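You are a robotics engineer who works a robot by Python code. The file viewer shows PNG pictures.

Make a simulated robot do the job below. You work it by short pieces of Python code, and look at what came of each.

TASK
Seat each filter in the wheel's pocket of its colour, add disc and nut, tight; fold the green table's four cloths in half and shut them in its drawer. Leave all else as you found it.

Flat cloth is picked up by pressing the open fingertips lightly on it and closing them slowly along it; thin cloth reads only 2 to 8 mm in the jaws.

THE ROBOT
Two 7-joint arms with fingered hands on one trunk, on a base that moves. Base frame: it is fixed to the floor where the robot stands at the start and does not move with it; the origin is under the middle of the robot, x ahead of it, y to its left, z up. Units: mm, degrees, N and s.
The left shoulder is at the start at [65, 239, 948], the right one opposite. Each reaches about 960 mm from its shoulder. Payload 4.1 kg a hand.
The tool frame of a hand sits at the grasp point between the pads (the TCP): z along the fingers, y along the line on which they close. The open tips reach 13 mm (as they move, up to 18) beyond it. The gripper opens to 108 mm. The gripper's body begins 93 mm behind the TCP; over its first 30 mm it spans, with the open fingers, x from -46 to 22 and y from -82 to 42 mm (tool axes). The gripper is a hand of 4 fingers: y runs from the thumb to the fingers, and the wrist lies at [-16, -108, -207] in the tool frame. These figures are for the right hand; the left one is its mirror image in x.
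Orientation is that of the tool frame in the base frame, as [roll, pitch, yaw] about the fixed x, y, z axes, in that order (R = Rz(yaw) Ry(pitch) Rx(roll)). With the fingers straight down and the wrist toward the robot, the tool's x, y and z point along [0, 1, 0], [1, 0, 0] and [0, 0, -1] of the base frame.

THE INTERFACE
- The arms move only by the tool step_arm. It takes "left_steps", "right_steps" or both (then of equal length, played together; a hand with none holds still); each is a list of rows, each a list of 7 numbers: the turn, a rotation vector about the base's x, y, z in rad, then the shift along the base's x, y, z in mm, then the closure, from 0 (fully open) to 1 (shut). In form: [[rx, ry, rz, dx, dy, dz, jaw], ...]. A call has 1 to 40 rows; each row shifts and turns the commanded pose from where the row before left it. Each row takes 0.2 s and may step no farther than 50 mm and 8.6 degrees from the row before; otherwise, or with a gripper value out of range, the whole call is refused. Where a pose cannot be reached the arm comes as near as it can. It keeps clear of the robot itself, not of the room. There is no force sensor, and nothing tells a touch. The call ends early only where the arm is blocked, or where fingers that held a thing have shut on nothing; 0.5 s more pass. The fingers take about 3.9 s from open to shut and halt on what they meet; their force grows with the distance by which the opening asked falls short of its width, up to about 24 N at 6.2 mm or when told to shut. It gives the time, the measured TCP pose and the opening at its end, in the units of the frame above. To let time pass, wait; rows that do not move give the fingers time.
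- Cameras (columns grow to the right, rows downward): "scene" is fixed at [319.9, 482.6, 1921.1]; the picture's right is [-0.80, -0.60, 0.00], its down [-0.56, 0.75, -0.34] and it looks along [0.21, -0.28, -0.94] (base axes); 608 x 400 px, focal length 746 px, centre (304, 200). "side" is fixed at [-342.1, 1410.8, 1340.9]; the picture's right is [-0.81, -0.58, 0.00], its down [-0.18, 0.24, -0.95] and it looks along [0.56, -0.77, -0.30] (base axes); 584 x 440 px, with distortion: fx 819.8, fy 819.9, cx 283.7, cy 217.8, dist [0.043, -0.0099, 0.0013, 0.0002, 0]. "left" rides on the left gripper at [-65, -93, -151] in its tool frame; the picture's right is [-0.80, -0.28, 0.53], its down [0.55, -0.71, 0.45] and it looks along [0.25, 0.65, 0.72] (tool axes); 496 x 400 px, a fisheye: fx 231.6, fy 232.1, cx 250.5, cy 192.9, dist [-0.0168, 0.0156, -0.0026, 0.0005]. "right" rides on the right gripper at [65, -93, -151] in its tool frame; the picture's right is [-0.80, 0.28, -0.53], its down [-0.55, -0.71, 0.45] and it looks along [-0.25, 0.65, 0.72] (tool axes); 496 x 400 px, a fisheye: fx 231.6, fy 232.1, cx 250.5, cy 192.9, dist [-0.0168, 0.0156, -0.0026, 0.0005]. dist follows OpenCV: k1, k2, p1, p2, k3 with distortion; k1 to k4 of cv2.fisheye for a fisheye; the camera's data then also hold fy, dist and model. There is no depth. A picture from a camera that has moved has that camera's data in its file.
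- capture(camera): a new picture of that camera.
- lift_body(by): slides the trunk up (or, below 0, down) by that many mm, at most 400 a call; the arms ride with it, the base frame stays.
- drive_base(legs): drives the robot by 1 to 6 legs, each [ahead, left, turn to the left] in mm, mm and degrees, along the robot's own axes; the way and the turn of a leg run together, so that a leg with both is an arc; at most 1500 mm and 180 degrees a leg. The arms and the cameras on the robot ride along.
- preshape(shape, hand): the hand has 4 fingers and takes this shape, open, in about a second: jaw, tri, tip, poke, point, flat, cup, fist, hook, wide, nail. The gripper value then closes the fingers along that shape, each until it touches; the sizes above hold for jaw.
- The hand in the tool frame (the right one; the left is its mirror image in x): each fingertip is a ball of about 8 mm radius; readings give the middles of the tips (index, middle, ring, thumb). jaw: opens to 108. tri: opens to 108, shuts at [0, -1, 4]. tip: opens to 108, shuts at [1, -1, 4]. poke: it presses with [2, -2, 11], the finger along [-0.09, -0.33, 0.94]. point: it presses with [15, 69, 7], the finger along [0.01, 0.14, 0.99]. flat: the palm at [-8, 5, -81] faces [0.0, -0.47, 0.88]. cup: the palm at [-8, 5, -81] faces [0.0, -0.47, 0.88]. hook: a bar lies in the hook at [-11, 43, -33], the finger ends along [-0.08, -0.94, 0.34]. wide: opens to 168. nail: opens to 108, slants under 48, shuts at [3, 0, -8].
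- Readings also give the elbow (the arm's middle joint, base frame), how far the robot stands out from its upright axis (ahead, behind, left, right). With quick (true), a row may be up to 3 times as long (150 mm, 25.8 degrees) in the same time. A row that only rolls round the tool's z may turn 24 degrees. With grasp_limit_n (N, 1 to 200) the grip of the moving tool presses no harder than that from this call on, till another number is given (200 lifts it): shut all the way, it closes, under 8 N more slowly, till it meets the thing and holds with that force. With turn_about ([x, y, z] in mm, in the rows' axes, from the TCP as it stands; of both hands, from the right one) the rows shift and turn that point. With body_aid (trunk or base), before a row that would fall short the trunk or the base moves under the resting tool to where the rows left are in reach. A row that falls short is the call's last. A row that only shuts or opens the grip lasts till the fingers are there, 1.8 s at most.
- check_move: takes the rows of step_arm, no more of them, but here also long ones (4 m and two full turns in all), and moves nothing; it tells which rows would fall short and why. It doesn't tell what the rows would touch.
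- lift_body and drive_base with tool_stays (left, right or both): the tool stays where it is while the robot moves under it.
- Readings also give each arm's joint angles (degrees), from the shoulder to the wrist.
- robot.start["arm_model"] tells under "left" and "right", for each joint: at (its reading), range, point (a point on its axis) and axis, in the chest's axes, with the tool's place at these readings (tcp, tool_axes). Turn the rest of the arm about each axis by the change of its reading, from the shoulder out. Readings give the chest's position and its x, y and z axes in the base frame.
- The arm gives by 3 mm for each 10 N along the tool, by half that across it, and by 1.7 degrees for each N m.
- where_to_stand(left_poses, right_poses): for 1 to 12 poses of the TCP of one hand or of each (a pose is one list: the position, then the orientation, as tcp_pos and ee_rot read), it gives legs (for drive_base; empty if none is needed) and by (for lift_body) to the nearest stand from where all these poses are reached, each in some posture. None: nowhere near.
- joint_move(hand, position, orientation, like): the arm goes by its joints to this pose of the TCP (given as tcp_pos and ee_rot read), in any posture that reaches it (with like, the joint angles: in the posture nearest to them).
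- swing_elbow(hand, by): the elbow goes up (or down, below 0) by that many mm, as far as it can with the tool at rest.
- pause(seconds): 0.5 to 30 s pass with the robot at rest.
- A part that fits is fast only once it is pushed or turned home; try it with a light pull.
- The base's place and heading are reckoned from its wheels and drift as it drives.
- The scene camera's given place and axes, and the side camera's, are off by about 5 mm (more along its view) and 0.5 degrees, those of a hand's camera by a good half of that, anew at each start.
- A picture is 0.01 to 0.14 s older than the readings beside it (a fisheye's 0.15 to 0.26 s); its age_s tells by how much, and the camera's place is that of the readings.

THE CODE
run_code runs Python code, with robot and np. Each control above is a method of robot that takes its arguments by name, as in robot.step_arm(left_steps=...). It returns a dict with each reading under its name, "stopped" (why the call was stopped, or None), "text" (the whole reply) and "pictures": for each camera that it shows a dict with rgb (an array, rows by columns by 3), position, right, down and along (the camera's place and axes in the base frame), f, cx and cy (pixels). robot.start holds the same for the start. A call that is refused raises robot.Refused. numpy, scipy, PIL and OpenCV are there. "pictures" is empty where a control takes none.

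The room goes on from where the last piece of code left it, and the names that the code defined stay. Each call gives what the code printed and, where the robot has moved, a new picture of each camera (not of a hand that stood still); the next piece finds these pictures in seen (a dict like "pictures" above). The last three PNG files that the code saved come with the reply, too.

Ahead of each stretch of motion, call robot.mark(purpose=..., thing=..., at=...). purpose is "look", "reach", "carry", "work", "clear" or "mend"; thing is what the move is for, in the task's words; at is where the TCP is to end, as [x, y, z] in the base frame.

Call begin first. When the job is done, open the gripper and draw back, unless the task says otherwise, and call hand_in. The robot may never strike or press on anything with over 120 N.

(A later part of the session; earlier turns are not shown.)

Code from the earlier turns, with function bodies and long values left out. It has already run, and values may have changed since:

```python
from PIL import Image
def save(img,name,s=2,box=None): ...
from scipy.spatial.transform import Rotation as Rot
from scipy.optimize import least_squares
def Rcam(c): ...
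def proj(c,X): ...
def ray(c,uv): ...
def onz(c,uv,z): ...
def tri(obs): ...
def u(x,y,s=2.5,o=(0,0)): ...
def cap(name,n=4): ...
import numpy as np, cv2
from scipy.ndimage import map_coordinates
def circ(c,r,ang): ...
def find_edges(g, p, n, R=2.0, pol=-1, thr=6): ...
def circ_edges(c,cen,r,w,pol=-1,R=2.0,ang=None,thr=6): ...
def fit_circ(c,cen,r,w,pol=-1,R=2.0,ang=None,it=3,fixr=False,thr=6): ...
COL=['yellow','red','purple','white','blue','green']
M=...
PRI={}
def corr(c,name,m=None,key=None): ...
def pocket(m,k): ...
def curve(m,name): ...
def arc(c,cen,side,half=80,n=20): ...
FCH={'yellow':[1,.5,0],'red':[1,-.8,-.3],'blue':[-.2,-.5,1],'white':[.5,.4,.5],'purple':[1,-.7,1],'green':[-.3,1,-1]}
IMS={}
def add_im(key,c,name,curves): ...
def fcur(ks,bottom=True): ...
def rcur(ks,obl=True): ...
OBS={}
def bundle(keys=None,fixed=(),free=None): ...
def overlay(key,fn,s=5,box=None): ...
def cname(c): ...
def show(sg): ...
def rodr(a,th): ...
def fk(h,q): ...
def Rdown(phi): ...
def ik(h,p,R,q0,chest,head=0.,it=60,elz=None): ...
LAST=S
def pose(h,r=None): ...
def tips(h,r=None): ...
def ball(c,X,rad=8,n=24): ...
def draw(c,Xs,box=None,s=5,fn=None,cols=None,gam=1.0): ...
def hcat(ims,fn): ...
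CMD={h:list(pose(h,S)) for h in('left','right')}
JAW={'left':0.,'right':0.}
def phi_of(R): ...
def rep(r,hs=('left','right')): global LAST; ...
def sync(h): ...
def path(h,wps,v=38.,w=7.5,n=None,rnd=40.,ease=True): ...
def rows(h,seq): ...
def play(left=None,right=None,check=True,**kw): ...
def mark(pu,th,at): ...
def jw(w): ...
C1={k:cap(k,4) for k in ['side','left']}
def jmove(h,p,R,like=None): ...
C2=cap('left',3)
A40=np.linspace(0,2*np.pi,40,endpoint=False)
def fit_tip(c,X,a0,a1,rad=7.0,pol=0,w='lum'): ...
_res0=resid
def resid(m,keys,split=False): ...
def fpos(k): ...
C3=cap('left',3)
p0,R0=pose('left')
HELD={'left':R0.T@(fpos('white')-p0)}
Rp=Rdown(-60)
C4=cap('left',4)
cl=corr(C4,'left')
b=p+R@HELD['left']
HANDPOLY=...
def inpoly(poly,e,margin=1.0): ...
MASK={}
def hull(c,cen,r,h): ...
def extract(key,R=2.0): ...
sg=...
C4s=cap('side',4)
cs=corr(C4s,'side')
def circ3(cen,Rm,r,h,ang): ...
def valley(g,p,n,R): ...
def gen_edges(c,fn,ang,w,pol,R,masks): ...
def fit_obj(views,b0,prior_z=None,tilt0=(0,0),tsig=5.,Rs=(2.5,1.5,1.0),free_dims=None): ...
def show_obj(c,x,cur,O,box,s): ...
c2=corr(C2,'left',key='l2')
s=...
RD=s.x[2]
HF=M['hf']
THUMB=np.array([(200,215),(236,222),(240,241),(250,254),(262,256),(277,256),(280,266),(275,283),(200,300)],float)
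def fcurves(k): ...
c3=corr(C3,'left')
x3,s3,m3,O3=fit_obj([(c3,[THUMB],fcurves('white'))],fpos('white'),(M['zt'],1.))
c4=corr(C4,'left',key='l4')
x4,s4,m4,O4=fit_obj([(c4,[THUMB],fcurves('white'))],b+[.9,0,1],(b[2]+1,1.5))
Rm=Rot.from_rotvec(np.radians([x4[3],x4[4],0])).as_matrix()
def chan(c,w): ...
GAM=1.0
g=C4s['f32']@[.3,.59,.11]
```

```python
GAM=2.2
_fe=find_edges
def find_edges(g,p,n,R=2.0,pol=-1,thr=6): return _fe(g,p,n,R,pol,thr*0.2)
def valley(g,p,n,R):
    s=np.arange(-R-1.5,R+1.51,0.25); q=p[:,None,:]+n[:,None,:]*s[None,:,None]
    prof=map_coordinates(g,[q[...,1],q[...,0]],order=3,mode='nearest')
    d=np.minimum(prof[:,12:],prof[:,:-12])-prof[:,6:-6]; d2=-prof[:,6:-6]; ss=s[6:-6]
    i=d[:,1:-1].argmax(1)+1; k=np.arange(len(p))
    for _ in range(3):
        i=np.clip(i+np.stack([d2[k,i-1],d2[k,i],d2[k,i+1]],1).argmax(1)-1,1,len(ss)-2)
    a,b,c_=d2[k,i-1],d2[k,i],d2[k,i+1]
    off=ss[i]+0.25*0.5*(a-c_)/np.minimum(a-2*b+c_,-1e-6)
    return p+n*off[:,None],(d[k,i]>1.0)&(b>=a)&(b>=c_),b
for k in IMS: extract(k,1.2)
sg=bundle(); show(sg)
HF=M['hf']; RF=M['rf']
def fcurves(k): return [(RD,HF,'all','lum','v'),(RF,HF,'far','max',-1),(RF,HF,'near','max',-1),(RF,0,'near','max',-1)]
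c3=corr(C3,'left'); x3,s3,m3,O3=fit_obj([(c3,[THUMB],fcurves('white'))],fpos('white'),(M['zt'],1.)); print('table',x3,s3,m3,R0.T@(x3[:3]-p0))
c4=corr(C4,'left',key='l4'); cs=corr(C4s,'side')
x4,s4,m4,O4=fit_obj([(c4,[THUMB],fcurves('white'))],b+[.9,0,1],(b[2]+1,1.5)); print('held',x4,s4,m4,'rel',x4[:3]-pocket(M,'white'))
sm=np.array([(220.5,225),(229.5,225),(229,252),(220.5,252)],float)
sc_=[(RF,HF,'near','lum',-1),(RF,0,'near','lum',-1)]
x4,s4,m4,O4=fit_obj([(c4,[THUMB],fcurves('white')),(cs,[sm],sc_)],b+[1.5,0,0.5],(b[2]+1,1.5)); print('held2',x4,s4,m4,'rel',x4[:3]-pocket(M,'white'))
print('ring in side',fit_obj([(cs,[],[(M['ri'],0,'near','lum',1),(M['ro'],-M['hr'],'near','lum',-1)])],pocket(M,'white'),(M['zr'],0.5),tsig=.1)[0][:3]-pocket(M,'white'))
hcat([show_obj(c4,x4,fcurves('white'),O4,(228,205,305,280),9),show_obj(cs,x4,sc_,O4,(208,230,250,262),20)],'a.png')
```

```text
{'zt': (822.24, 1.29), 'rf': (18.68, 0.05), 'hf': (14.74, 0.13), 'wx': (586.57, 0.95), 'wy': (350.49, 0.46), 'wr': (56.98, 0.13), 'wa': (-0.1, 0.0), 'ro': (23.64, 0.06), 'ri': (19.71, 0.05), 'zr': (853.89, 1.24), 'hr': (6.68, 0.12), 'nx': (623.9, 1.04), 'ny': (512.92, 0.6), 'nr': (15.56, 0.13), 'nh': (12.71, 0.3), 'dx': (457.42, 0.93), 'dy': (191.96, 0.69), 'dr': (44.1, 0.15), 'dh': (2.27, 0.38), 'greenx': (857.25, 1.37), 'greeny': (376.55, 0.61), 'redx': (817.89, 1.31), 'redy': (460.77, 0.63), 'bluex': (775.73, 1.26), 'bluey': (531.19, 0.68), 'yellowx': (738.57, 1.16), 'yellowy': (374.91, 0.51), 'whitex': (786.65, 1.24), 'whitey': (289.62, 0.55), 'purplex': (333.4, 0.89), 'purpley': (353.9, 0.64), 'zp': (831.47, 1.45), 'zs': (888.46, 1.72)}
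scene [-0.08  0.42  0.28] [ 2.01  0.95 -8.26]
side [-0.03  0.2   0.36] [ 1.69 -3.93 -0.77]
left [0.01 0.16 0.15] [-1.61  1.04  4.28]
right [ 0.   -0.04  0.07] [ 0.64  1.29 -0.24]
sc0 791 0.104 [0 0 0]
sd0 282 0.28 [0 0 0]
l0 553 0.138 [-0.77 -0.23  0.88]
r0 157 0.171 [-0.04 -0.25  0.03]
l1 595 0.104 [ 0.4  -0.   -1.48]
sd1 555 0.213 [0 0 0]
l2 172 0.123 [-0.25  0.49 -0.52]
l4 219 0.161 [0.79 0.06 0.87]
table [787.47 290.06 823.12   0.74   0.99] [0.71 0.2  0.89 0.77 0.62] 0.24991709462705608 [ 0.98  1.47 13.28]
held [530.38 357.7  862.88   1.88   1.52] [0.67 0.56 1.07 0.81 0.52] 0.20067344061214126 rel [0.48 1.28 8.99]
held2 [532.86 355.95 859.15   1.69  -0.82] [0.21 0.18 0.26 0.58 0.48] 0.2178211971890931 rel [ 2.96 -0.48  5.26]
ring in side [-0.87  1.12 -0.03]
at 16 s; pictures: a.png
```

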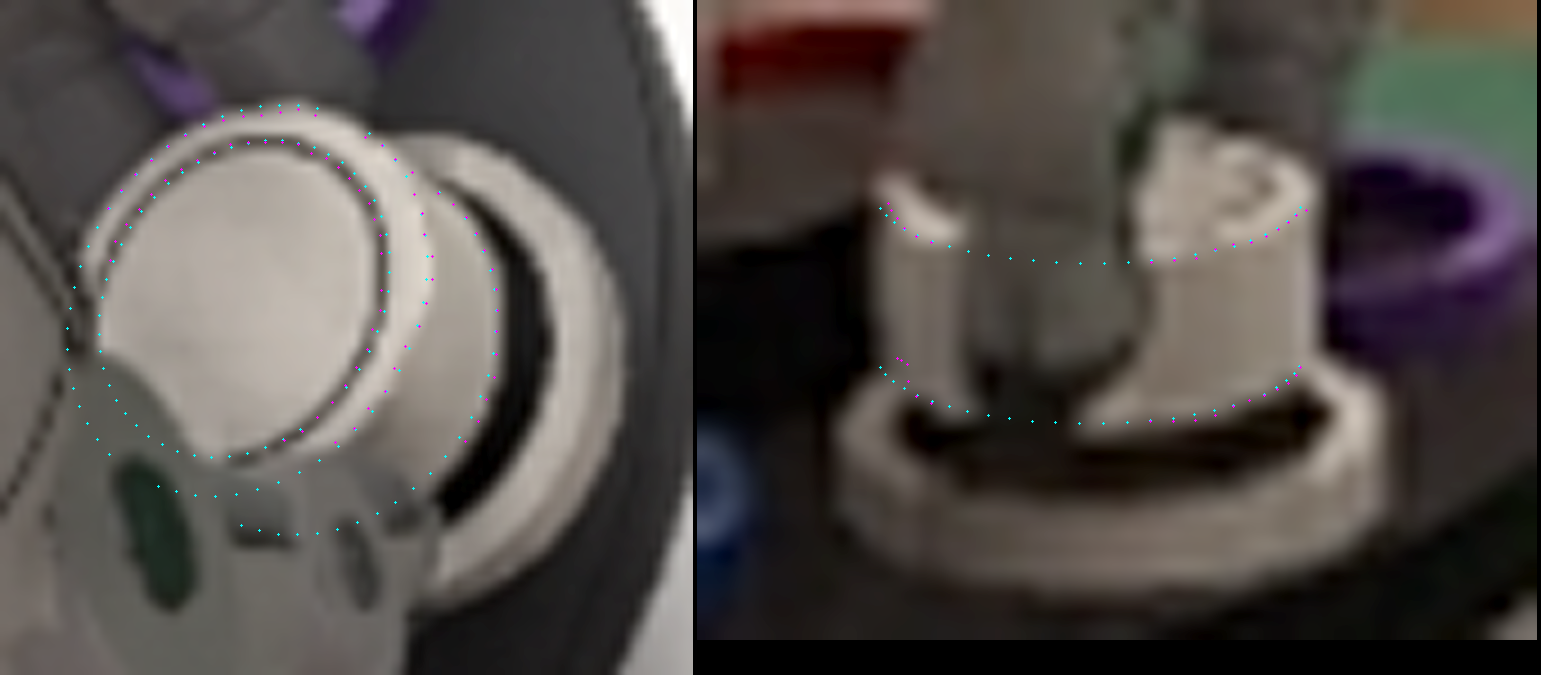

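```python
c0=CMD['left'][0].copy(); print(c0,pose('left')[0])
seq=[(c0+[-1.5,-0.6,-3],Rp,JAW['left']),(c0+[-1.5,-0.6,-5.5],Rp,JAW['left']),(c0+[-1.5,-0.6,-7.5],Rp,JAW['left']),(c0+[-1.5,-0.6,-9.5],Rp,JAW['left'])]
r=play(left=seq); print(r['left_fingertips'])
def look(h,box=(215,190,315,300),sbox=(205,228,255,265),n=3):
    C=cap(h,n); Cs=cap('side',n)
    hcat([draw(corr(C,h),[],box,8,gam=.8),draw(corr(Cs,'side'),[],sbox,14,gam=.8)],'a.png'); return C,Cs
C5,C5s=look('left')
```

```text
[529.58 357.27 874.03] [528.8 357.2 874.2]
left t 17.7 p [527.9 356.9 865.5] err [-0.18  0.23  0.97] rerr [0.09 0.05 0.  ] phi -60.0 w 29.7 el [171.0, 597.0, 1064.0] q [70.8, 99.3, -56.6, 120.1, 122.4, -58.4, -23.9]
[[-9.5, 20.9, 3.7], [9.5, 23.1, 4.2], [27.2, -4.8, -70.8], [0.8, -23.9, 2.7]]
at 18 s; pictures: scene, left, side, a.png
```

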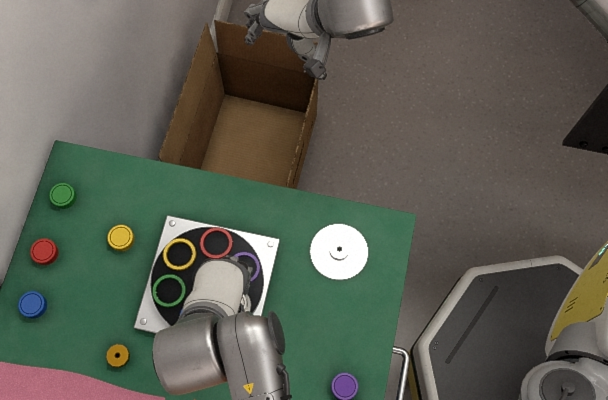

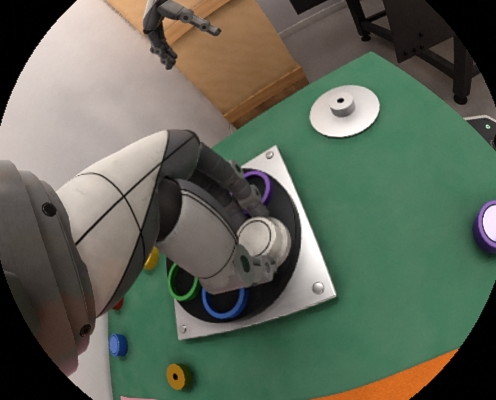

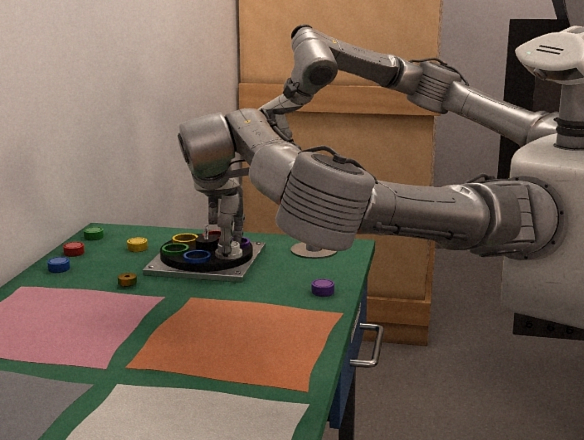

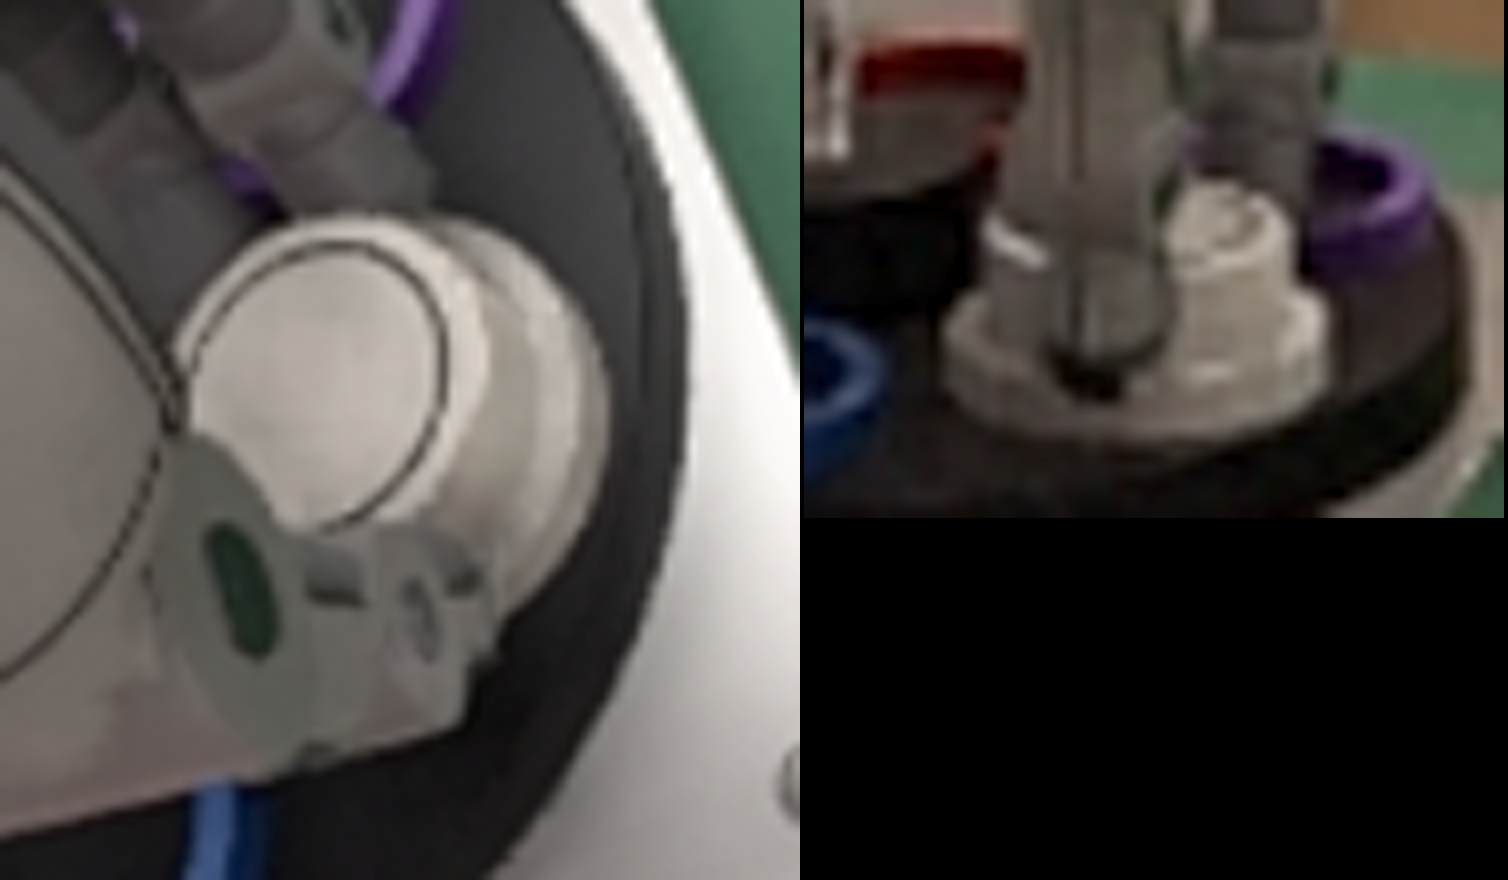

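```python
NK=[10]
def locate(C,h,curves,masks,Rs=(3,1.8,1.2),keep=False,sig=(0.2,1.5)):
    key=f'{h[0]}{NK[0]}'; NK[0]+=1
    add_im(key,C,h,curves); MASK[key]=masks
    for i in range(6): PRI[f'{key}_{i}']=(0,np.radians(sig[0]) if i<3 else sig[1])
    names=[f'{key}_{i}' for i in range(6)]; sc_=np.array([PRI[k][1] for k in names])
    for R in Rs:
        extract(key,R)
        def f(x):
            m=dict(M); m.update(zip(names,x*sc_)); return np.r_[_res0(m,[key]),x]
        s=least_squares(f,np.array([M[k] for k in names])/sc_); M.update(zip(names,s.x*sc_))
    r=_res0(M,[key],True)[key]; print(key,'n',len(r),'res',np.median(np.abs(r)).round(2),'rot',np.degrees([M[k] for k in names[:3]]),'shift',np.array([M[k] for k in names[3:]]))
    cc=corr(C,h,key=key); LOC[key]=(IMS[key],OBS[key],[M[k] for k in names])
    if not keep:
        del IMS[key]
        for k in names: del M[k]
    return cc
LOC={}
p,R=pose('left'); b=p+R@HELD['left']
c5=locate(C5,'left',rcur(['purple','white','blue','green'])+fcur(['blue'])+[('dt:','all','lum',-1)],[HANDPOLY,hull(corr(C5,'left'),b+[1,0,0],19.5,15)])
cur=fcurves('white')[:3]
for zp in (-2,-1,0,1):
    x,s_,m_,O=fit_obj([(c5,[THUMB],cur)],b+[1,0,0],(M['zr']+zp,.1)); print(zp,x[:3]-pocket(M,'white'),x[3:],m_)
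cs=corr(C5s,'side')
g=C5s['f32']@[.3,.59,.11]
print(np.arange(213,246)); print(g[238:260,213:246].round().astype(int))
```

```text
l10 n 177 res 0.14 rot [-0.04 -0.02 -0.07] shift [0.03 0.04 0.24]
-2 [ 0.35  0.52 -2.  ] [ 1.54 -0.55] 0.2246897951996194
-1 [-0.29  1.03 -1.  ] [ 2.04 -0.35] 0.22484603988266771
0 [-0.95  1.52  0.  ] [ 2.47 -0.09] 0.2127580186452074
1 [-1.62  2.01  1.  ] [2.89 0.17] 0.19825605692483433
[213 214 215 216 217 218 219 220 221 222 223 224 225 226 227 228 229 230 231 232 233 234 235 236 237 238 239 240 241 242 243 244 245]
[[ 37  36  36  37  30  28  51  56  61  60  69  45  67  67  66  71  82  69  64  44  34  29  30  33  42  52  57  50  23   7  19  49  56]
 [ 38  37  38  32  13   7  50  57  60  60  68  46  62  65  67  72  73  70  53  50  32  27  31  33  44  52  55  48  21   4   3   4   6]
 [ 40  36  23  10   5  14  55  55  57  56  66  43  58  61  62  63  69  53  35  64  36  24  29  32  43  51  54  44  14   4   5   4   3]
 [ 14   2   1   4   7  18  52  53  53  54  55  53  53  56  56  56  64  28  34  91 113 108 104  55  46  46  50  44  18  11  10   8   4]
 [  1   0   2   4  14  35  49  49  50  50  45  47  50  52  50  50  63  21  65 130 132 116  95  99 135  82  41  37  24  18  24  25  37]
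 [  1   1   1   1  20  75  48  40  45  47  46  43  45  47  48  50  63  39  96 137 133 131 132  98 102 147  70  24  26  30  38  40  57]
 [  3   2   3   0  35 116  93  45  36  42  40  38  40  42  41  46  63  70 125 135 134 132 125  94 115 163 117  25  29  28  26  19  24]
 [  3   2   5   1  22  89 141 137  89  53  44  36  39  41  39  39  56  59 127 137 140 109 104 119 152 158 108  15  11  12  12  11  18]
 [  3   2   2   0  18  48  64 100 125  74  44  38  50  54  54  52  53  37  89 102 116 156 160 157 145 137 107  11  10  13  14  13  17]
 [  3   2   1   0  18  51  56  54  59  48  45  38  49  53  57  65  66  47  89 126 131 129 119 112 117 129 103  12   6  12  13  15  16]
 [  2   2   0   6  31  53  60  58  54  50  51  32  53  58  61  68  66  51  64  99  99 104 112 116 120 127 120  68  34  14  17  24  22]
 [  1   0   5  59  79  59  57  55  52  48  53  32  61  57  61  65  65  55  62 101 101 105 112 114 115 122 141 157 120  39  18  24  24]
 [  3   1  37  83  75  53  56  53  50  47  53  27  66  56  57  62  64  56  58 104 103 108 112 112 112 114 119 162 162  64  19  23  24]
 [ 11   9  73  81  65  46  55  53  49  44  50  30  71  59  65  65  62  47  70 100  96  99 101 108 109 113 133 160 156  60  17  21  23]
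 [ 11  10  56  74  74  56  53  52  44  27  34  33  64  53  54  53  34  34  82  99  98 100 100 108 109 114 148 153 136  52  20  23  27]
 [ 12  11  38  54  67  74  68  62  42  20   9  16  35  28  27  22  28  53  88  96  96  98 105 112 113 113 137 112 107  54  21  25  30]
 [ 14  13  37  43  48  64  63  69  53  30   6   6   7  10  19  39  51  69  92 113 134 140 127 106 102 100 109  97 106  57  21  27  32]
 [ 13  14  38  45  42  47  40  45  48  44  14   3   5   3  13  63  81  70  80  99 106  96  98  97  94  97 106 103 102  51  26  32  24]
 [ 11   9  13  41  43  45  39  42  42  48  49  21  17   9  22  57  68  72  78  82  84  86  95 100  97 100 110  96  50  21  21  15   4]
 [ 10  11  12  21  34  45  40  44  43  45  49  46  51  53  53  62  69  73  80  84  89  90 100 104  99  90  75  42  15  14   7   4   4]
 [ 13  15  16  16  17  25  25  32  40  44  47  46  51  51  54  67  76  80  83  89  91  83  79  60  52  36  15   8   6   7   6   5   4]
 [ 12  14  18  18  17  14  13  16  20  21  20  22  32  28  30  38  42  43  35  38  36  40  30  19   9   8   4   4   6   6   5   5   5]]
at 18 s; pictures: none, as the robot has not moved
```

```python
c0=CMD['left'][0].copy()
mark('clear','white filter',c0+[0,0,30])
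r=play(left=[(c0+[0,0,0.6],Rp,JAW['left']),(c0+[0,0,0.6],Rp,jw(42)),(c0+[0,0,8],Rp,jw(44)),(c0+[0,0,30],Rp,jw(46))]); print(r['left_fingertips'])
C6,C6s=look('left',(225,200,325,310))
c6=locate(C6,'left',rcur(['purple','blue','green'])+[('rb:white','near','max',-1)]+fcur(['blue'])+[('dt:','all','lum',-1)],[HANDPOLY+[2,3]])
seat=pocket(M,'white')-[0,0,M['hr']]
for zp in (0,2):
    x,s_,m_,O=fit_obj([(c6,[THUMB+[2,6]],cur)],seat,(seat[2]+zp,.1)); print(zp,x[:3]-seat,x[3:],m_)
```

```text
left t 19.9 p [527.7 356.8 894.4] err [-0.38  0.13 -0.13] rerr [ 0.17  0.1  -0.  ] phi -60.0 w 44.7 el [172.0, 595.0, 1069.0] q [73.1, 99.1, -54.4, 118.5, 124.1, -62.3, -22.8]
[[-10.3, 30.6, 4.4], [9.7, 29.7, 4.9], [26.9, -7.9, -60.2], [3.5, -30.2, 3.0]]
l11 n 169 res 0.13 rot [ 0.01 -0.04 -0.05] shift [-0.81 -0.47  0.84]
0 [0.8  0.11 0.  ] [ 0.14 -0.72] 0.16960858557372732
2 [-0.64  0.64  2.  ] [-0.36  0.62] 0.1818402531600557
at 20 s; pictures: scene, left, side, a.png
```

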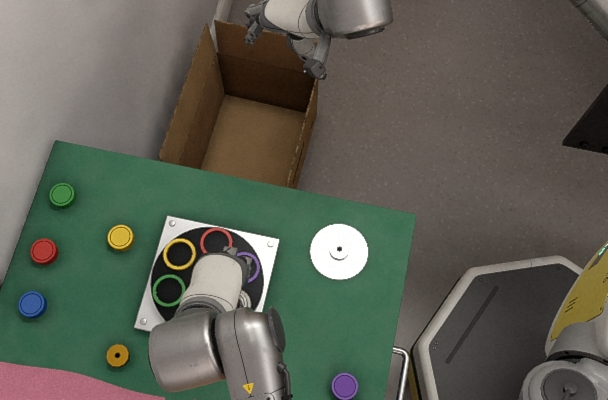

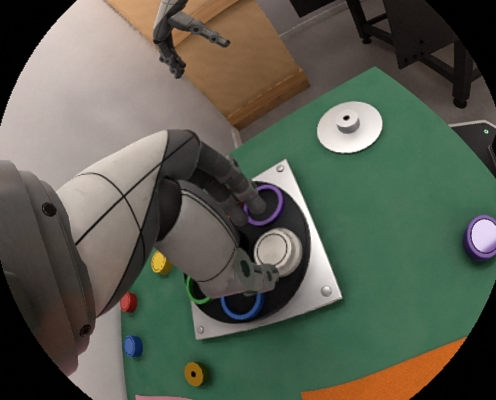

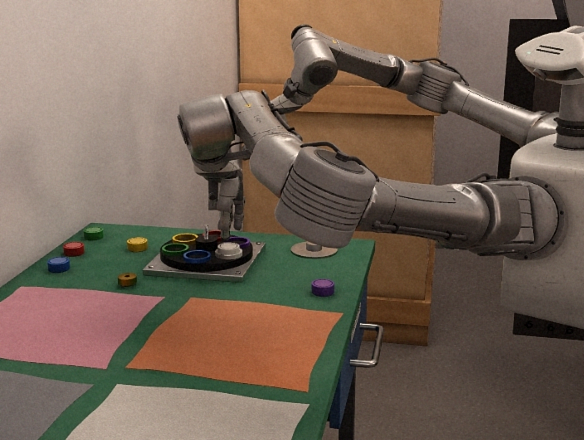

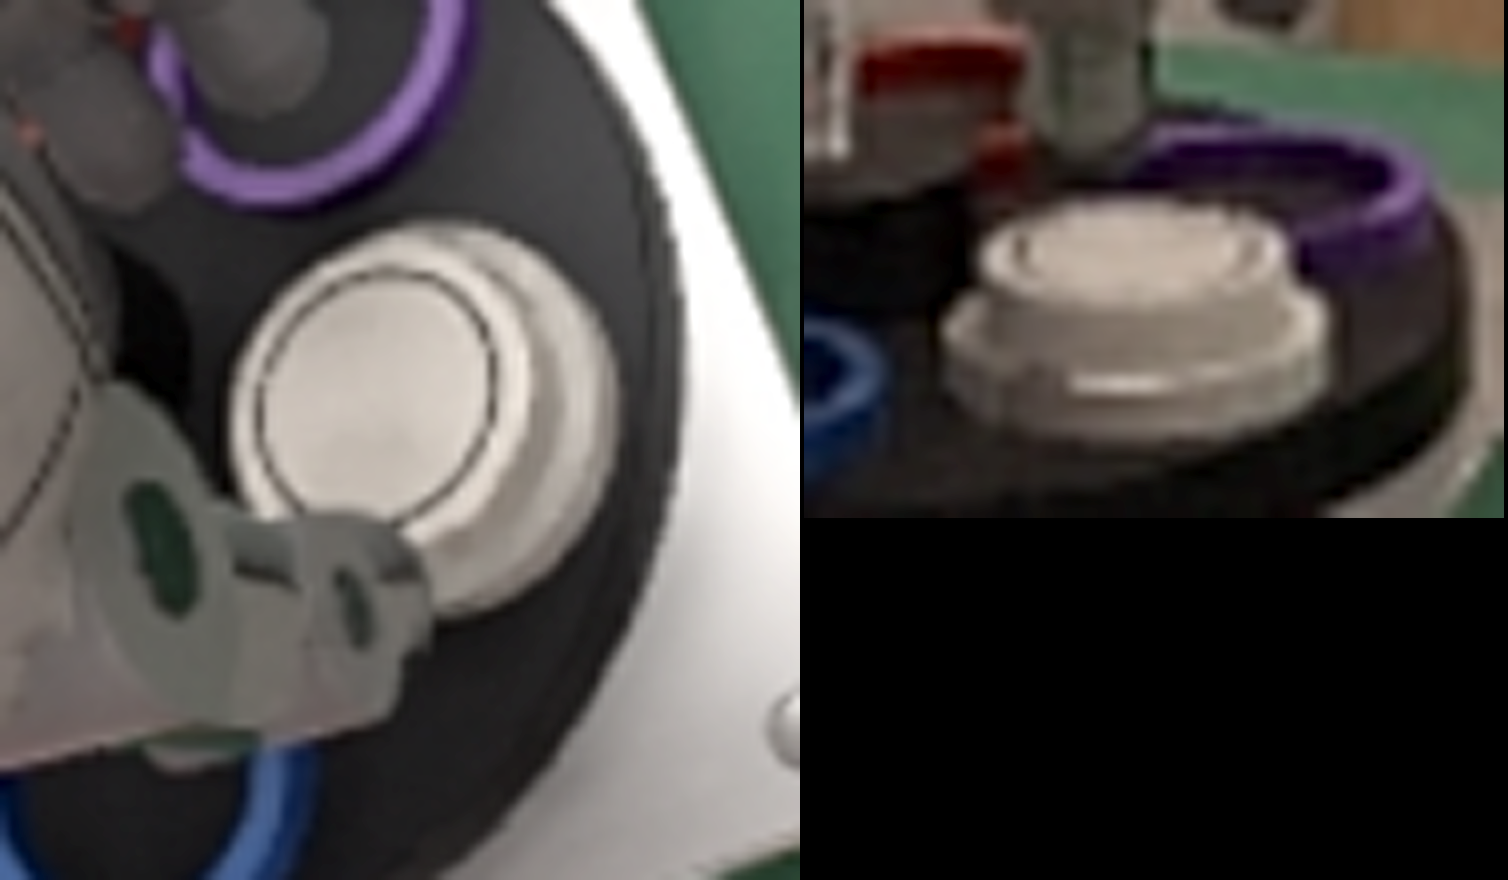

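```python
ch=np.array(LAST['chest position']); qn=LAST['left_joint angles']
for nm,p in [('purple',fpos('purple')+[0,0,15]),('ppur',pocket(M,'purple')+[0,0,12]),('disc',(457,192,838))]:
    for ph in (-125,-110,-95,-80,-60,-30):
        q,e,el,mg=ik('left',p,Rdown(ph),qn,ch); print(nm,ph,q.round(),round(e,1),el.round(),round(mg))
for ph in (-95,-110):
    c0=CMD['left'][0]
    seq=path('left',[(c0+[-25,0,15],None,None),(fpos('purple')+[15,0,80],Rdown(ph),None),(fpos('purple')+[0,0,15],None,None)])
    print(ph,robot.check_move(left_steps=rows('left',seq))['text'])
```

```text
purple -125 [ 68. 108. -55. 133. 149. -83. -85.] 0.0 [ 113.  598. 1086.] 11
purple -110 [ 75. 114. -64. 135. 148. -75. -77.] 0.0 [  81.  596. 1095.] 9
purple -95 [ 84. 118. -74. 138. 146. -67. -66.] 0.0 [  49.  593. 1094.] 6
purple -80 [ 88. 123. -78. 142. 141. -60. -52.] 0.0 [  16.  590. 1090.] 2
purple -60 [ 85. 130. -76. 144. 131. -50. -32.] 54.2 [ -25.  577. 1094.] 0
purple -30 [ 79. 141. -74. 144. 107. -40.   8.] 197.3 [ -90.  541. 1107.] 0
ppur -125 [ 79.  74. -58.  95. 137. -97. -78.] 0.0 [ 324.  533. 1032.] 18
ppur -110 [ 71.  76. -47. 100. 133. -91. -63.] 0.0 [ 304.  551. 1009.] 24
ppur -95 [ 64.  78. -40. 105. 127. -84. -49.] 0.0 [283. 566. 996.] 31
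ppur -80 [ 61.  82. -38. 111. 122. -75. -34.] 0.0 [259. 579. 998.] 33
ppur -60 [ 63.  89. -45. 120. 113. -62. -13.] 0.0 [ 226.  589. 1026.] 24
ppur -30 [ 68.  94. -55. 132.  88. -57.  31.] 0.0 [ 204.  592. 1047.] 12
disc -125 [ 69.  71. -45. 122. 133. -83. -56.] 0.0 [325. 538. 991.] 22
disc -110 [ 64.  74. -40. 127. 128. -76. -42.] 0.0 [303. 555. 983.] 17
disc -95 [ 63.  79. -41. 132. 121. -68. -28.] 0.0 [278. 569. 992.] 12
disc -80 [ 64.  84. -45. 138. 113. -59. -11.] 0.0 [ 254.  579. 1012.] 6
disc -60 [ 64.  87. -47. 144.  95. -55.  17.] 13.7 [ 237.  586. 1020.] 0
disc -30 [ 64.  86. -49. 144.  71. -67.  60.] 106.6 [ 243.  584. 1015.] 0
-95 every row is in reach
left fingertips at the last pose, as now bent (base frame): [[321.0, 325.0, 833.0], [341.0, 323.0, 832.0], [361.0, 359.0, 897.0], [339.0, 384.0, 834.0]]
-110 every row is in reach
left fingertips at the last pose, as now bent (base frame): [[314.0, 329.0, 833.0], [333.0, 322.0, 832.0], [362.0, 352.0, 897.0], [347.0, 382.0, 834.0]]
at 20 s; pictures: scene, side
```

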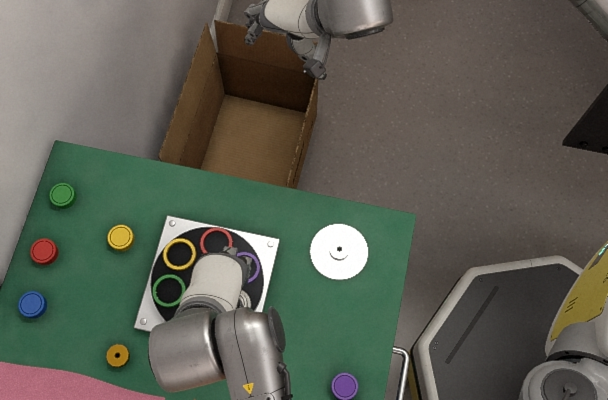

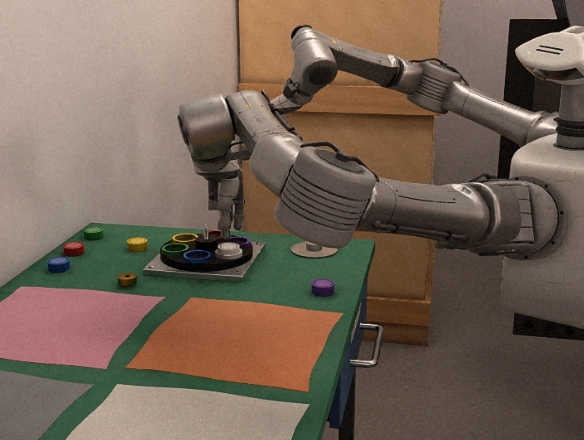

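```python
GZ=15.6
def pick_filter(k,phi,via):
    Rg=Rdown(phi); g=fpos(k)+[0,0,GZ]-1.2*Rg[:,1]
    mark('reach',k+' filter',g)
    seq=path('left',via+[(g+[0,0,50],Rg,jw(54)),(g+[0,0,22],Rg,jw(54))],rnd=25)
    seq=seq[:-1]+[(g+[0,0,z],Rg,jw(54)) for z in (17,6,0)]+[(g,Rg,jw(26))]
    r=play(left=seq,grasp_limit_n=12); print(r['left_fingertips'])
    return cap('left',3)
c0=CMD['left'][0]
C7=pick_filter('purple',-100,[(c0+[-60,0,10],Rdown(-70),jw(48))])
p0,R0=pose('left')
c7=corr(C7,'left')
x,s_,m_,O=fit_obj([(c7,[THUMB],fcurves('purple')[:3]+[(RF,0,'near',FCH['purple'],-1)])],fpos('purple'),(M['zt'],.3)); print(x[:3]-fpos('purple'),x[3:],m_,R0.T@(x[:3]-p0))
Image.fromarray(show_obj(c7,x,fcurves('purple'),O,(220,195,310,290),9)).save('a.png')
```

```text
left t 23.8 p [333.2 355.1 837.8] err [-0.41  0.02 -0.04] rerr [-0.06  0.21  0.1 ] phi -99.9 w 30.4 el [56.0, 591.0, 1103.0] q [69.6, 117.6, -58.7, 136.5, 149.0, -69.3, -70.6]
[[-9.9, 22.1, 4.2], [8.8, 23.7, 4.0], [28.0, -8.0, -65.7], [1.7, -23.9, 2.6]]
[-0.92 -0.16  0.07] [0.79 1.49] 0.20340360748679642 [-0.42  1.44 15.49]
at 24 s; pictures: scene, left, side, a.png
```

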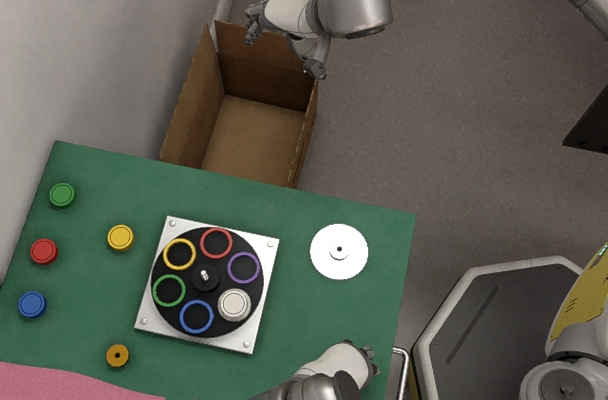

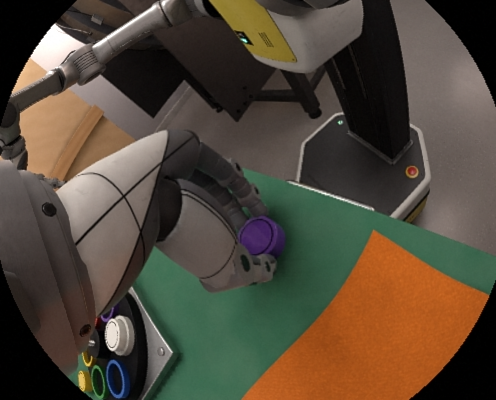

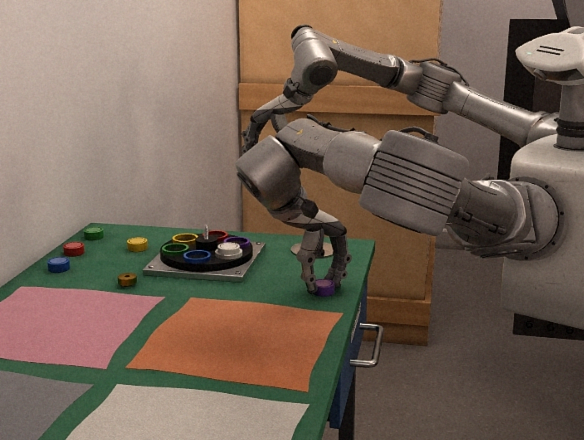

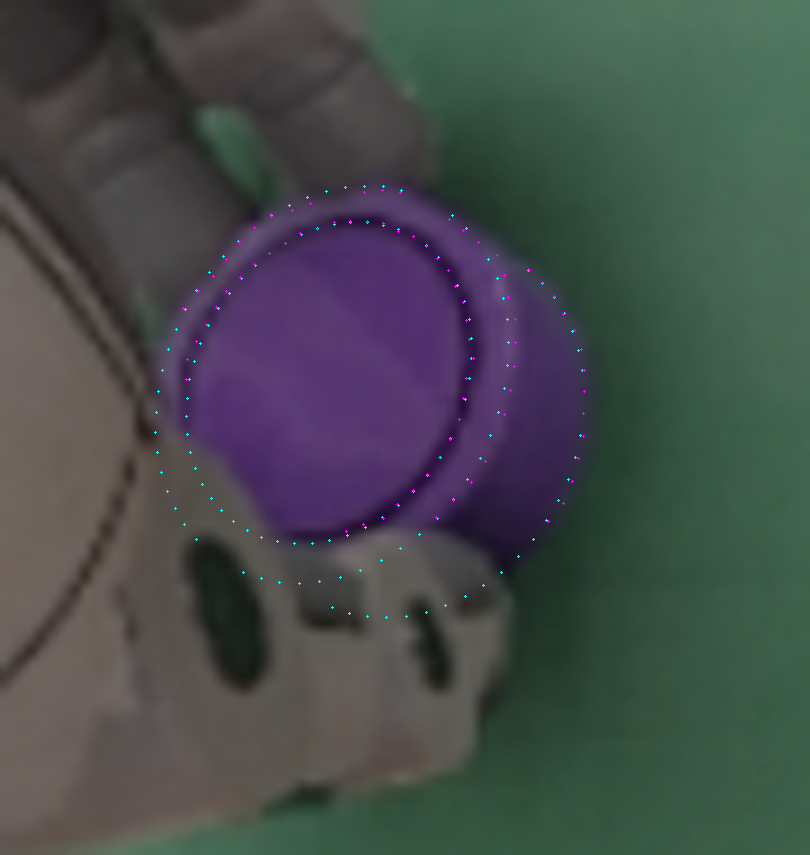

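```python
HELD['left']=R0.T@(x[:3]-p0)
SEATED=['white']
def carry_filter(k,phi,via):
    global Rp
    Rp=Rdown(phi); hv=pocket(M,k)+[0,0,5.5]-Rp@HELD['left']
    mark('carry',k+' filter',hv-[0,0,9])
    seq=path('left',via+[(hv+[0,0,26],Rp,None),(hv,Rp,None)],rnd=22)
    return play(left=seq)
def measure(k,sbox=(155,220,265,275)):
    global C,Cs,cL,xL
    C=cap('left',4); Cs=cap('side',4); p,R=pose('left'); b=p+R@HELD['left']; c=corr(C,'left')
    masks=[HANDPOLY,hull(c,b,20,15),hull(c,np.array([M['wx'],M['wy'],M['zr']-7]),22,17)]+[hull(c,pocket(M,s),19.5,8.5) for s in SEATED]
    cur=rcur([q for q in COL if q not in SEATED])+[(f'rb:{s}','near','max',-1) for s in SEATED]+[('dt:','all','lum',-1)]
    cL=locate(C,'left',cur,masks,keep=True); key=list(IMS)[-1]
    sh=np.array([M[f'{key}_{i}'] for i in (3,4,5)]); bz=(b+cL['position']-c['position'])[2]
    fc=[(RD,HF,'all','max','v'),(RF,HF,'near','max',-1),(RF,0,'near','max',-1)]
    for dz,sz in ((0,.1),(-1,.1),(0,3)):
        x,s_,m_,O=fit_obj([(cL,[THUMB],fc)],b+sh,(bz+dz,sz)); print('rel',x[:3]-pocket(M,k),'tilt',x[3:],round(m_,2))
        if (dz,sz)==(0,.1): xL=x; OL=O
    overlay(key,'b.png',4,(110,110,400,390)); del IMS[key]
    for i in range(6): del M[f'{key}_{i}']
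    cs=corr(Cs,'side'); Rm=Rot.from_rotvec(np.radians([xL[3],xL[4],0])).as_matrix(); q=proj(cs,xL[:3])[0]
    hcat([show_obj(cL,xL,fc,OL,(225,200,310,290),8),draw(cs,[circ3(xL[:3],Rm,RF,0,A40),circ3(xL[:3],Rm,RF,HF,A40)],(q[0]-22,q[1]-22,q[0]+22,q[1]+16),18,gam=.7)],'a.png')
    return xL[:3]-pocket(M,k)
c0=CMD['left'][0]
carry_filter('purple',-95,[(c0+[5,0,45],None,None),((480,310,905),Rdown(-96),None)])
rel=measure('purple')
```

```text
left t 26.1 p [553.2 306.3 875. ] err [-0.43  0.52  0.11] rerr [-0.19  0.12  0.  ] phi -95.0 w 29.7 el [272.0, 565.0, 1040.0] q [76.7, 82.9, -55.5, 104.8, 133.6, -79.1, -53.1]
l12 n 225 res 0.11 rot [-0.16  0.05 -0.08] shift [ 0.26 -1.16  1.85]
rel [ 0.64 -0.38  7.48] tilt [ 1.34 -0.6 ] 0.28
rel [ 0.9  -1.12  6.48] tilt [ 1.1  -1.47] 0.28
rel [0.1  1.   9.46] tilt [1.47 0.78] 0.12
at 26 s; pictures: scene, left, side, b.png, a.png
```

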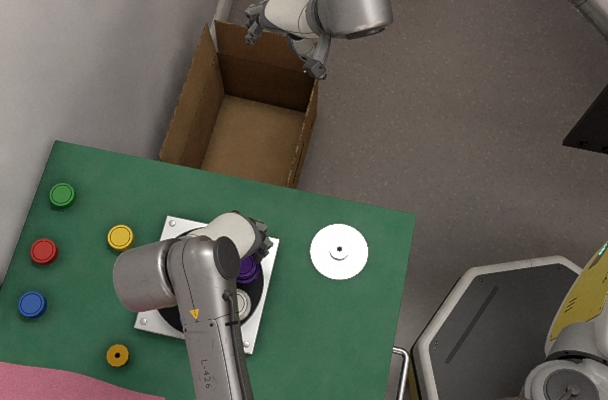

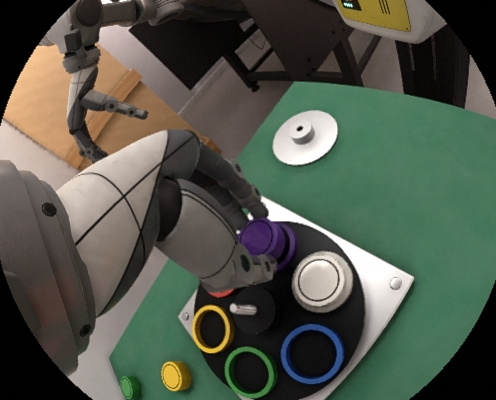

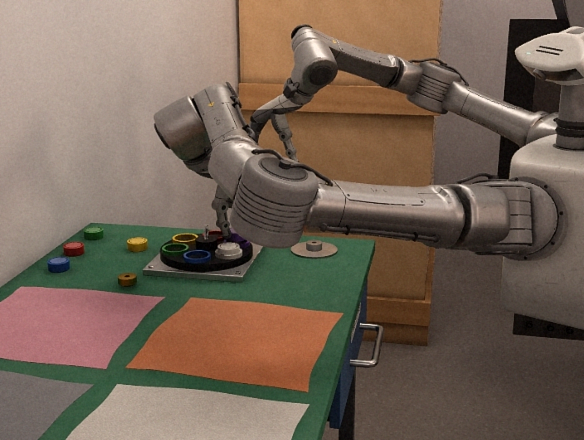

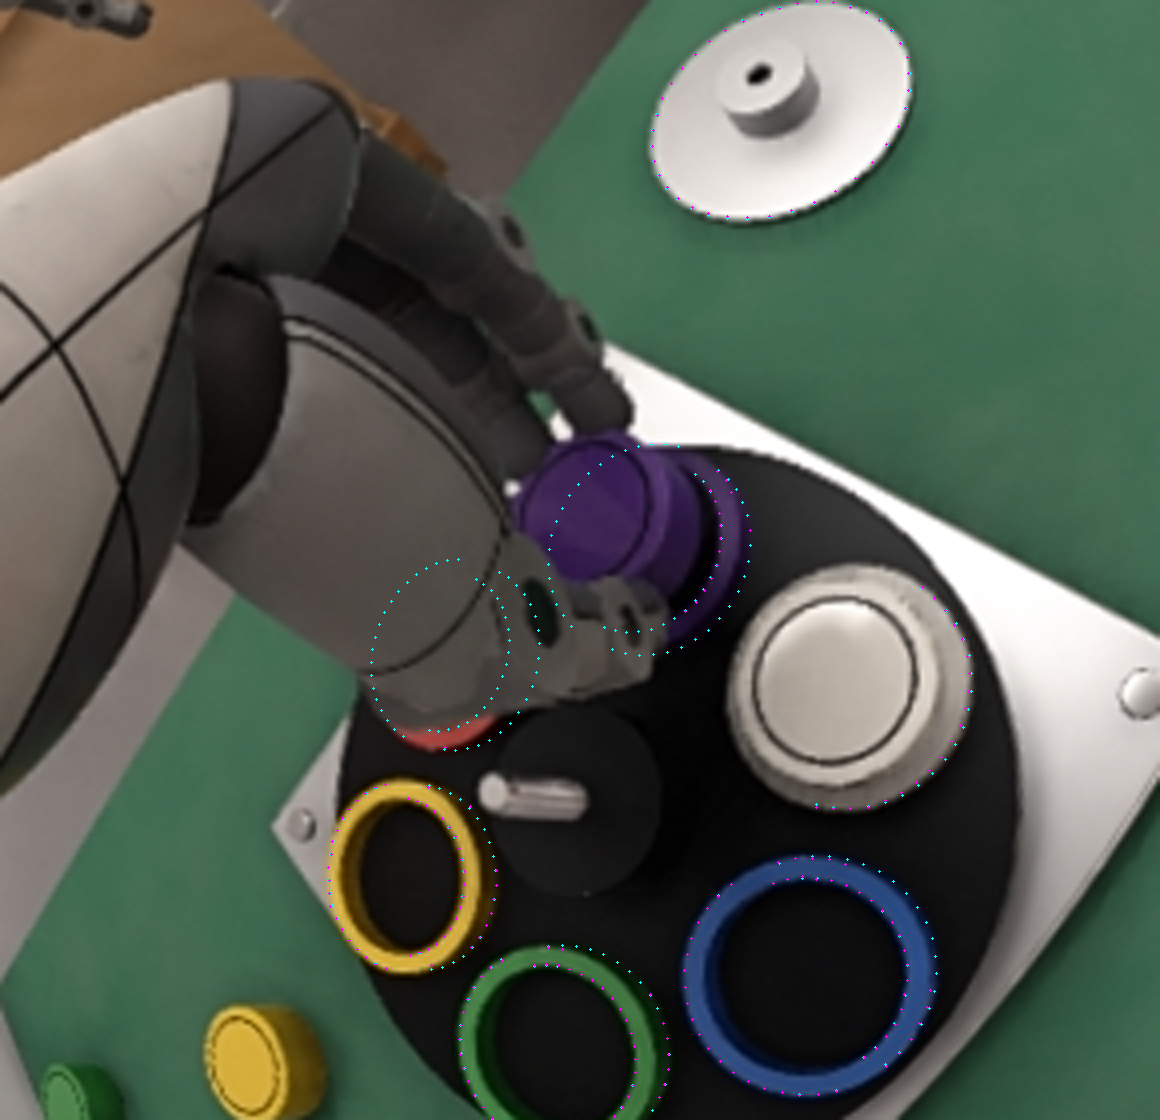

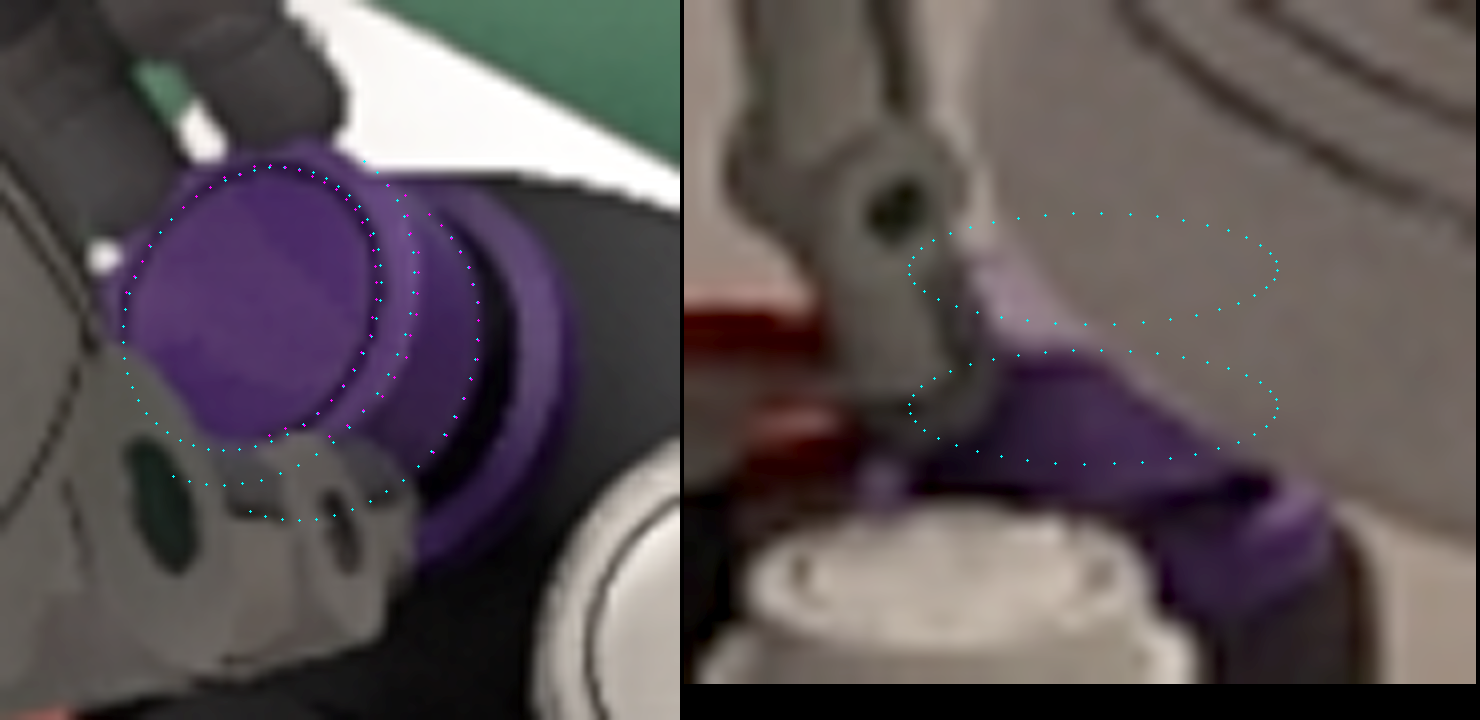

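```python
cs=corr(Cs,'side'); pk=pocket(M,'purple'); sw=pocket(M,'white')+[0,0,HF-M['hr']]
Xs=[circ(pk,M['ro'],A40),circ(pk,M['ri'],A40),circ(pk-[0,0,M['hr']],M['ro'],A40),circ(sw,RF,A40),circ(pocket(M,'green'),M['ro'],A40),circ(pocket(M,'blue'),M['ro'],A40)]
hcat([draw(cs,Xs,(212,222,256,256),17,gam=.6),draw(corr(C1['side'],'side'),Xs,(212,222,256,256),17,gam=.6)],'a.png')
print(np.arange(226,252)); print(Cs['f32'][226:248,226:252,2].round().astype(int))
for dz in (0,-1,-2,-3):
    b_=xL[:3]+np.array([-0.26,0.74,1])*dz; a=np.array([np.arctan2(*(cs['position']-b_)[[1,0]])])
    print(dz,b_-pk,proj(cs,circ(b_+[0,0,HF],RF,a)),proj(cs,circ(b_,RF,a)))
print(proj(cs,circ(pk,M['ri'],a)),proj(cs,circ(pk,M['ro'],a)))
x_,s_,m_,O=fit_obj([(cL,[],[(RD,HF,'all','max','v')])],sw-[0,0,HF],(sw[2]-HF,5)); print('white seated',x_[:3]-(sw-[0,0,HF]),x_[3:],m_)
```

```text
[226 227 228 229 230 231 232 233 234 235 236 237 238 239 240 241 242 243 244 245 246 247 248 249 250 251]
[[ 13  34  50  96 112  86  67  63  64  62  63  64  67  66  67  66  67  66  63  66  64  66  66  66  65  62]
 [ 41  54  46  87 108  90  78  67  64  63  64  65  67  66  68  68  67  67  66  66  65  65  64  63  63  61]
 [ 54  50  38  49  79  85  90  75  63  66  66  66  68  67  67  66  67  66  67  66  65  65  65  63  65  63]
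 [ 49  33  29  36  95 104 101  90  68  63  64  66  64  66  66  68  67  66  66  66  64  64  63  65  68  66]
 [ 49  31  26  35  65 106 104 100  84  65  64  63  62  64  66  68  68  66  64  64  66  66  64  64  66  64]
 [ 50  41  21  31  40 103 108 105  98  81  66  63  64  65  64  65  64  64  64  66  67  64  64  65  64  61]
 [ 49  48  21  28  33  66  89  98  94  96  84  70  66  64  64  65  65  64  64  67  65  62  63  64  64  62]
 [ 46  46  24  15  27  37  49  60  55  58  64  68  70  64  62  63  64  66  65  67  66  65  63  61  62  63]
 [ 44  48  36  14  28  26  20  27  29  33  35  44  66  73  64  62  62  64  64  65  64  65  62  62  62  61]
 [ 44  36  21  21  28  24  22  28  33  40  44  43  48  76  72  64  61  61  61  63  63  62  62  62  62  62]
 [ 10  20  22  28  29  16  21  29  34  39  46  48  44  41  58  73  66  61  59  62  62  62  62  62  64  64]
 [ 19  24  23  27  20  15  23  30  35  38  47  49  48  48  42  45  66  65  60  59  58  59  60  61  64  64]
 [ 20  20  14  14  11  17  24  30  34  37  44  46  48  50  46  42  47  53  58  59  56  58  58  62  64  62]
 [ 16   8   8  10  12  18  25  28  30  33  39  42  46  48  48  48  47  45  46  48  52  60  58  59  60  58]
 [ 20   4   7   8  11  15  21  26  28  31  38  42  46  47  47  49  41  33  17  14  23  61  66  54  52  55]
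 [ 20   6   7   8   8   4   2  13  21  24  32  35  31  27  22  17  12  11   8   7  24  73  85  65  56  51]
 [ 56  70  70  67  69  54  35  36  48  26  25  18  18  13  12  10  13  16  17  30  69  88  70  52  82  88]
 [100 118 108  97 100 104 126 131 141  76  83  50  23  10  16  19  18  19  26  45  56  55  48  49  32  78]
 [116 124 122 112 115 122 126 132 134 110 113 113  87  22  21  27  27  28  32  40  39  40  44  48  17  36]
 [123 126 126 115 116 128 130 131 139 138 101  88 122  68  20  28  32  32  31  34  38  40  42  33  14  13]
 [132 128 128 128 130 139 142 144 148 143  94  95 134  96  19  24  31  32  31  33  36  32  22  19  15  10]
 [132 131 131 134 142 143 137 137 141 123 122 142 132  98  16  16  24  27  27  27  21  16  16  16  16  10]]
0 [ 0.64 -0.38  7.48] [[236.15 231.67]] [[236.33 239.41]]
-1 [ 0.9  -1.12  6.48] [[236.3  232.07]] [[236.48 239.79]]
-2 [ 1.16 -1.86  5.48] [[236.45 232.46]] [[236.63 240.18]]
-3 [ 1.42 -2.6   4.48] [[236.61 232.85]] [[236.79 240.56]]
[[236.56 243.62]] [[236.58 244.34]]
white seated [-0.48  0.38  1.8 ] [-0.54  0.24] 0.05986281524118048
at 26 s; pictures: a.png
```

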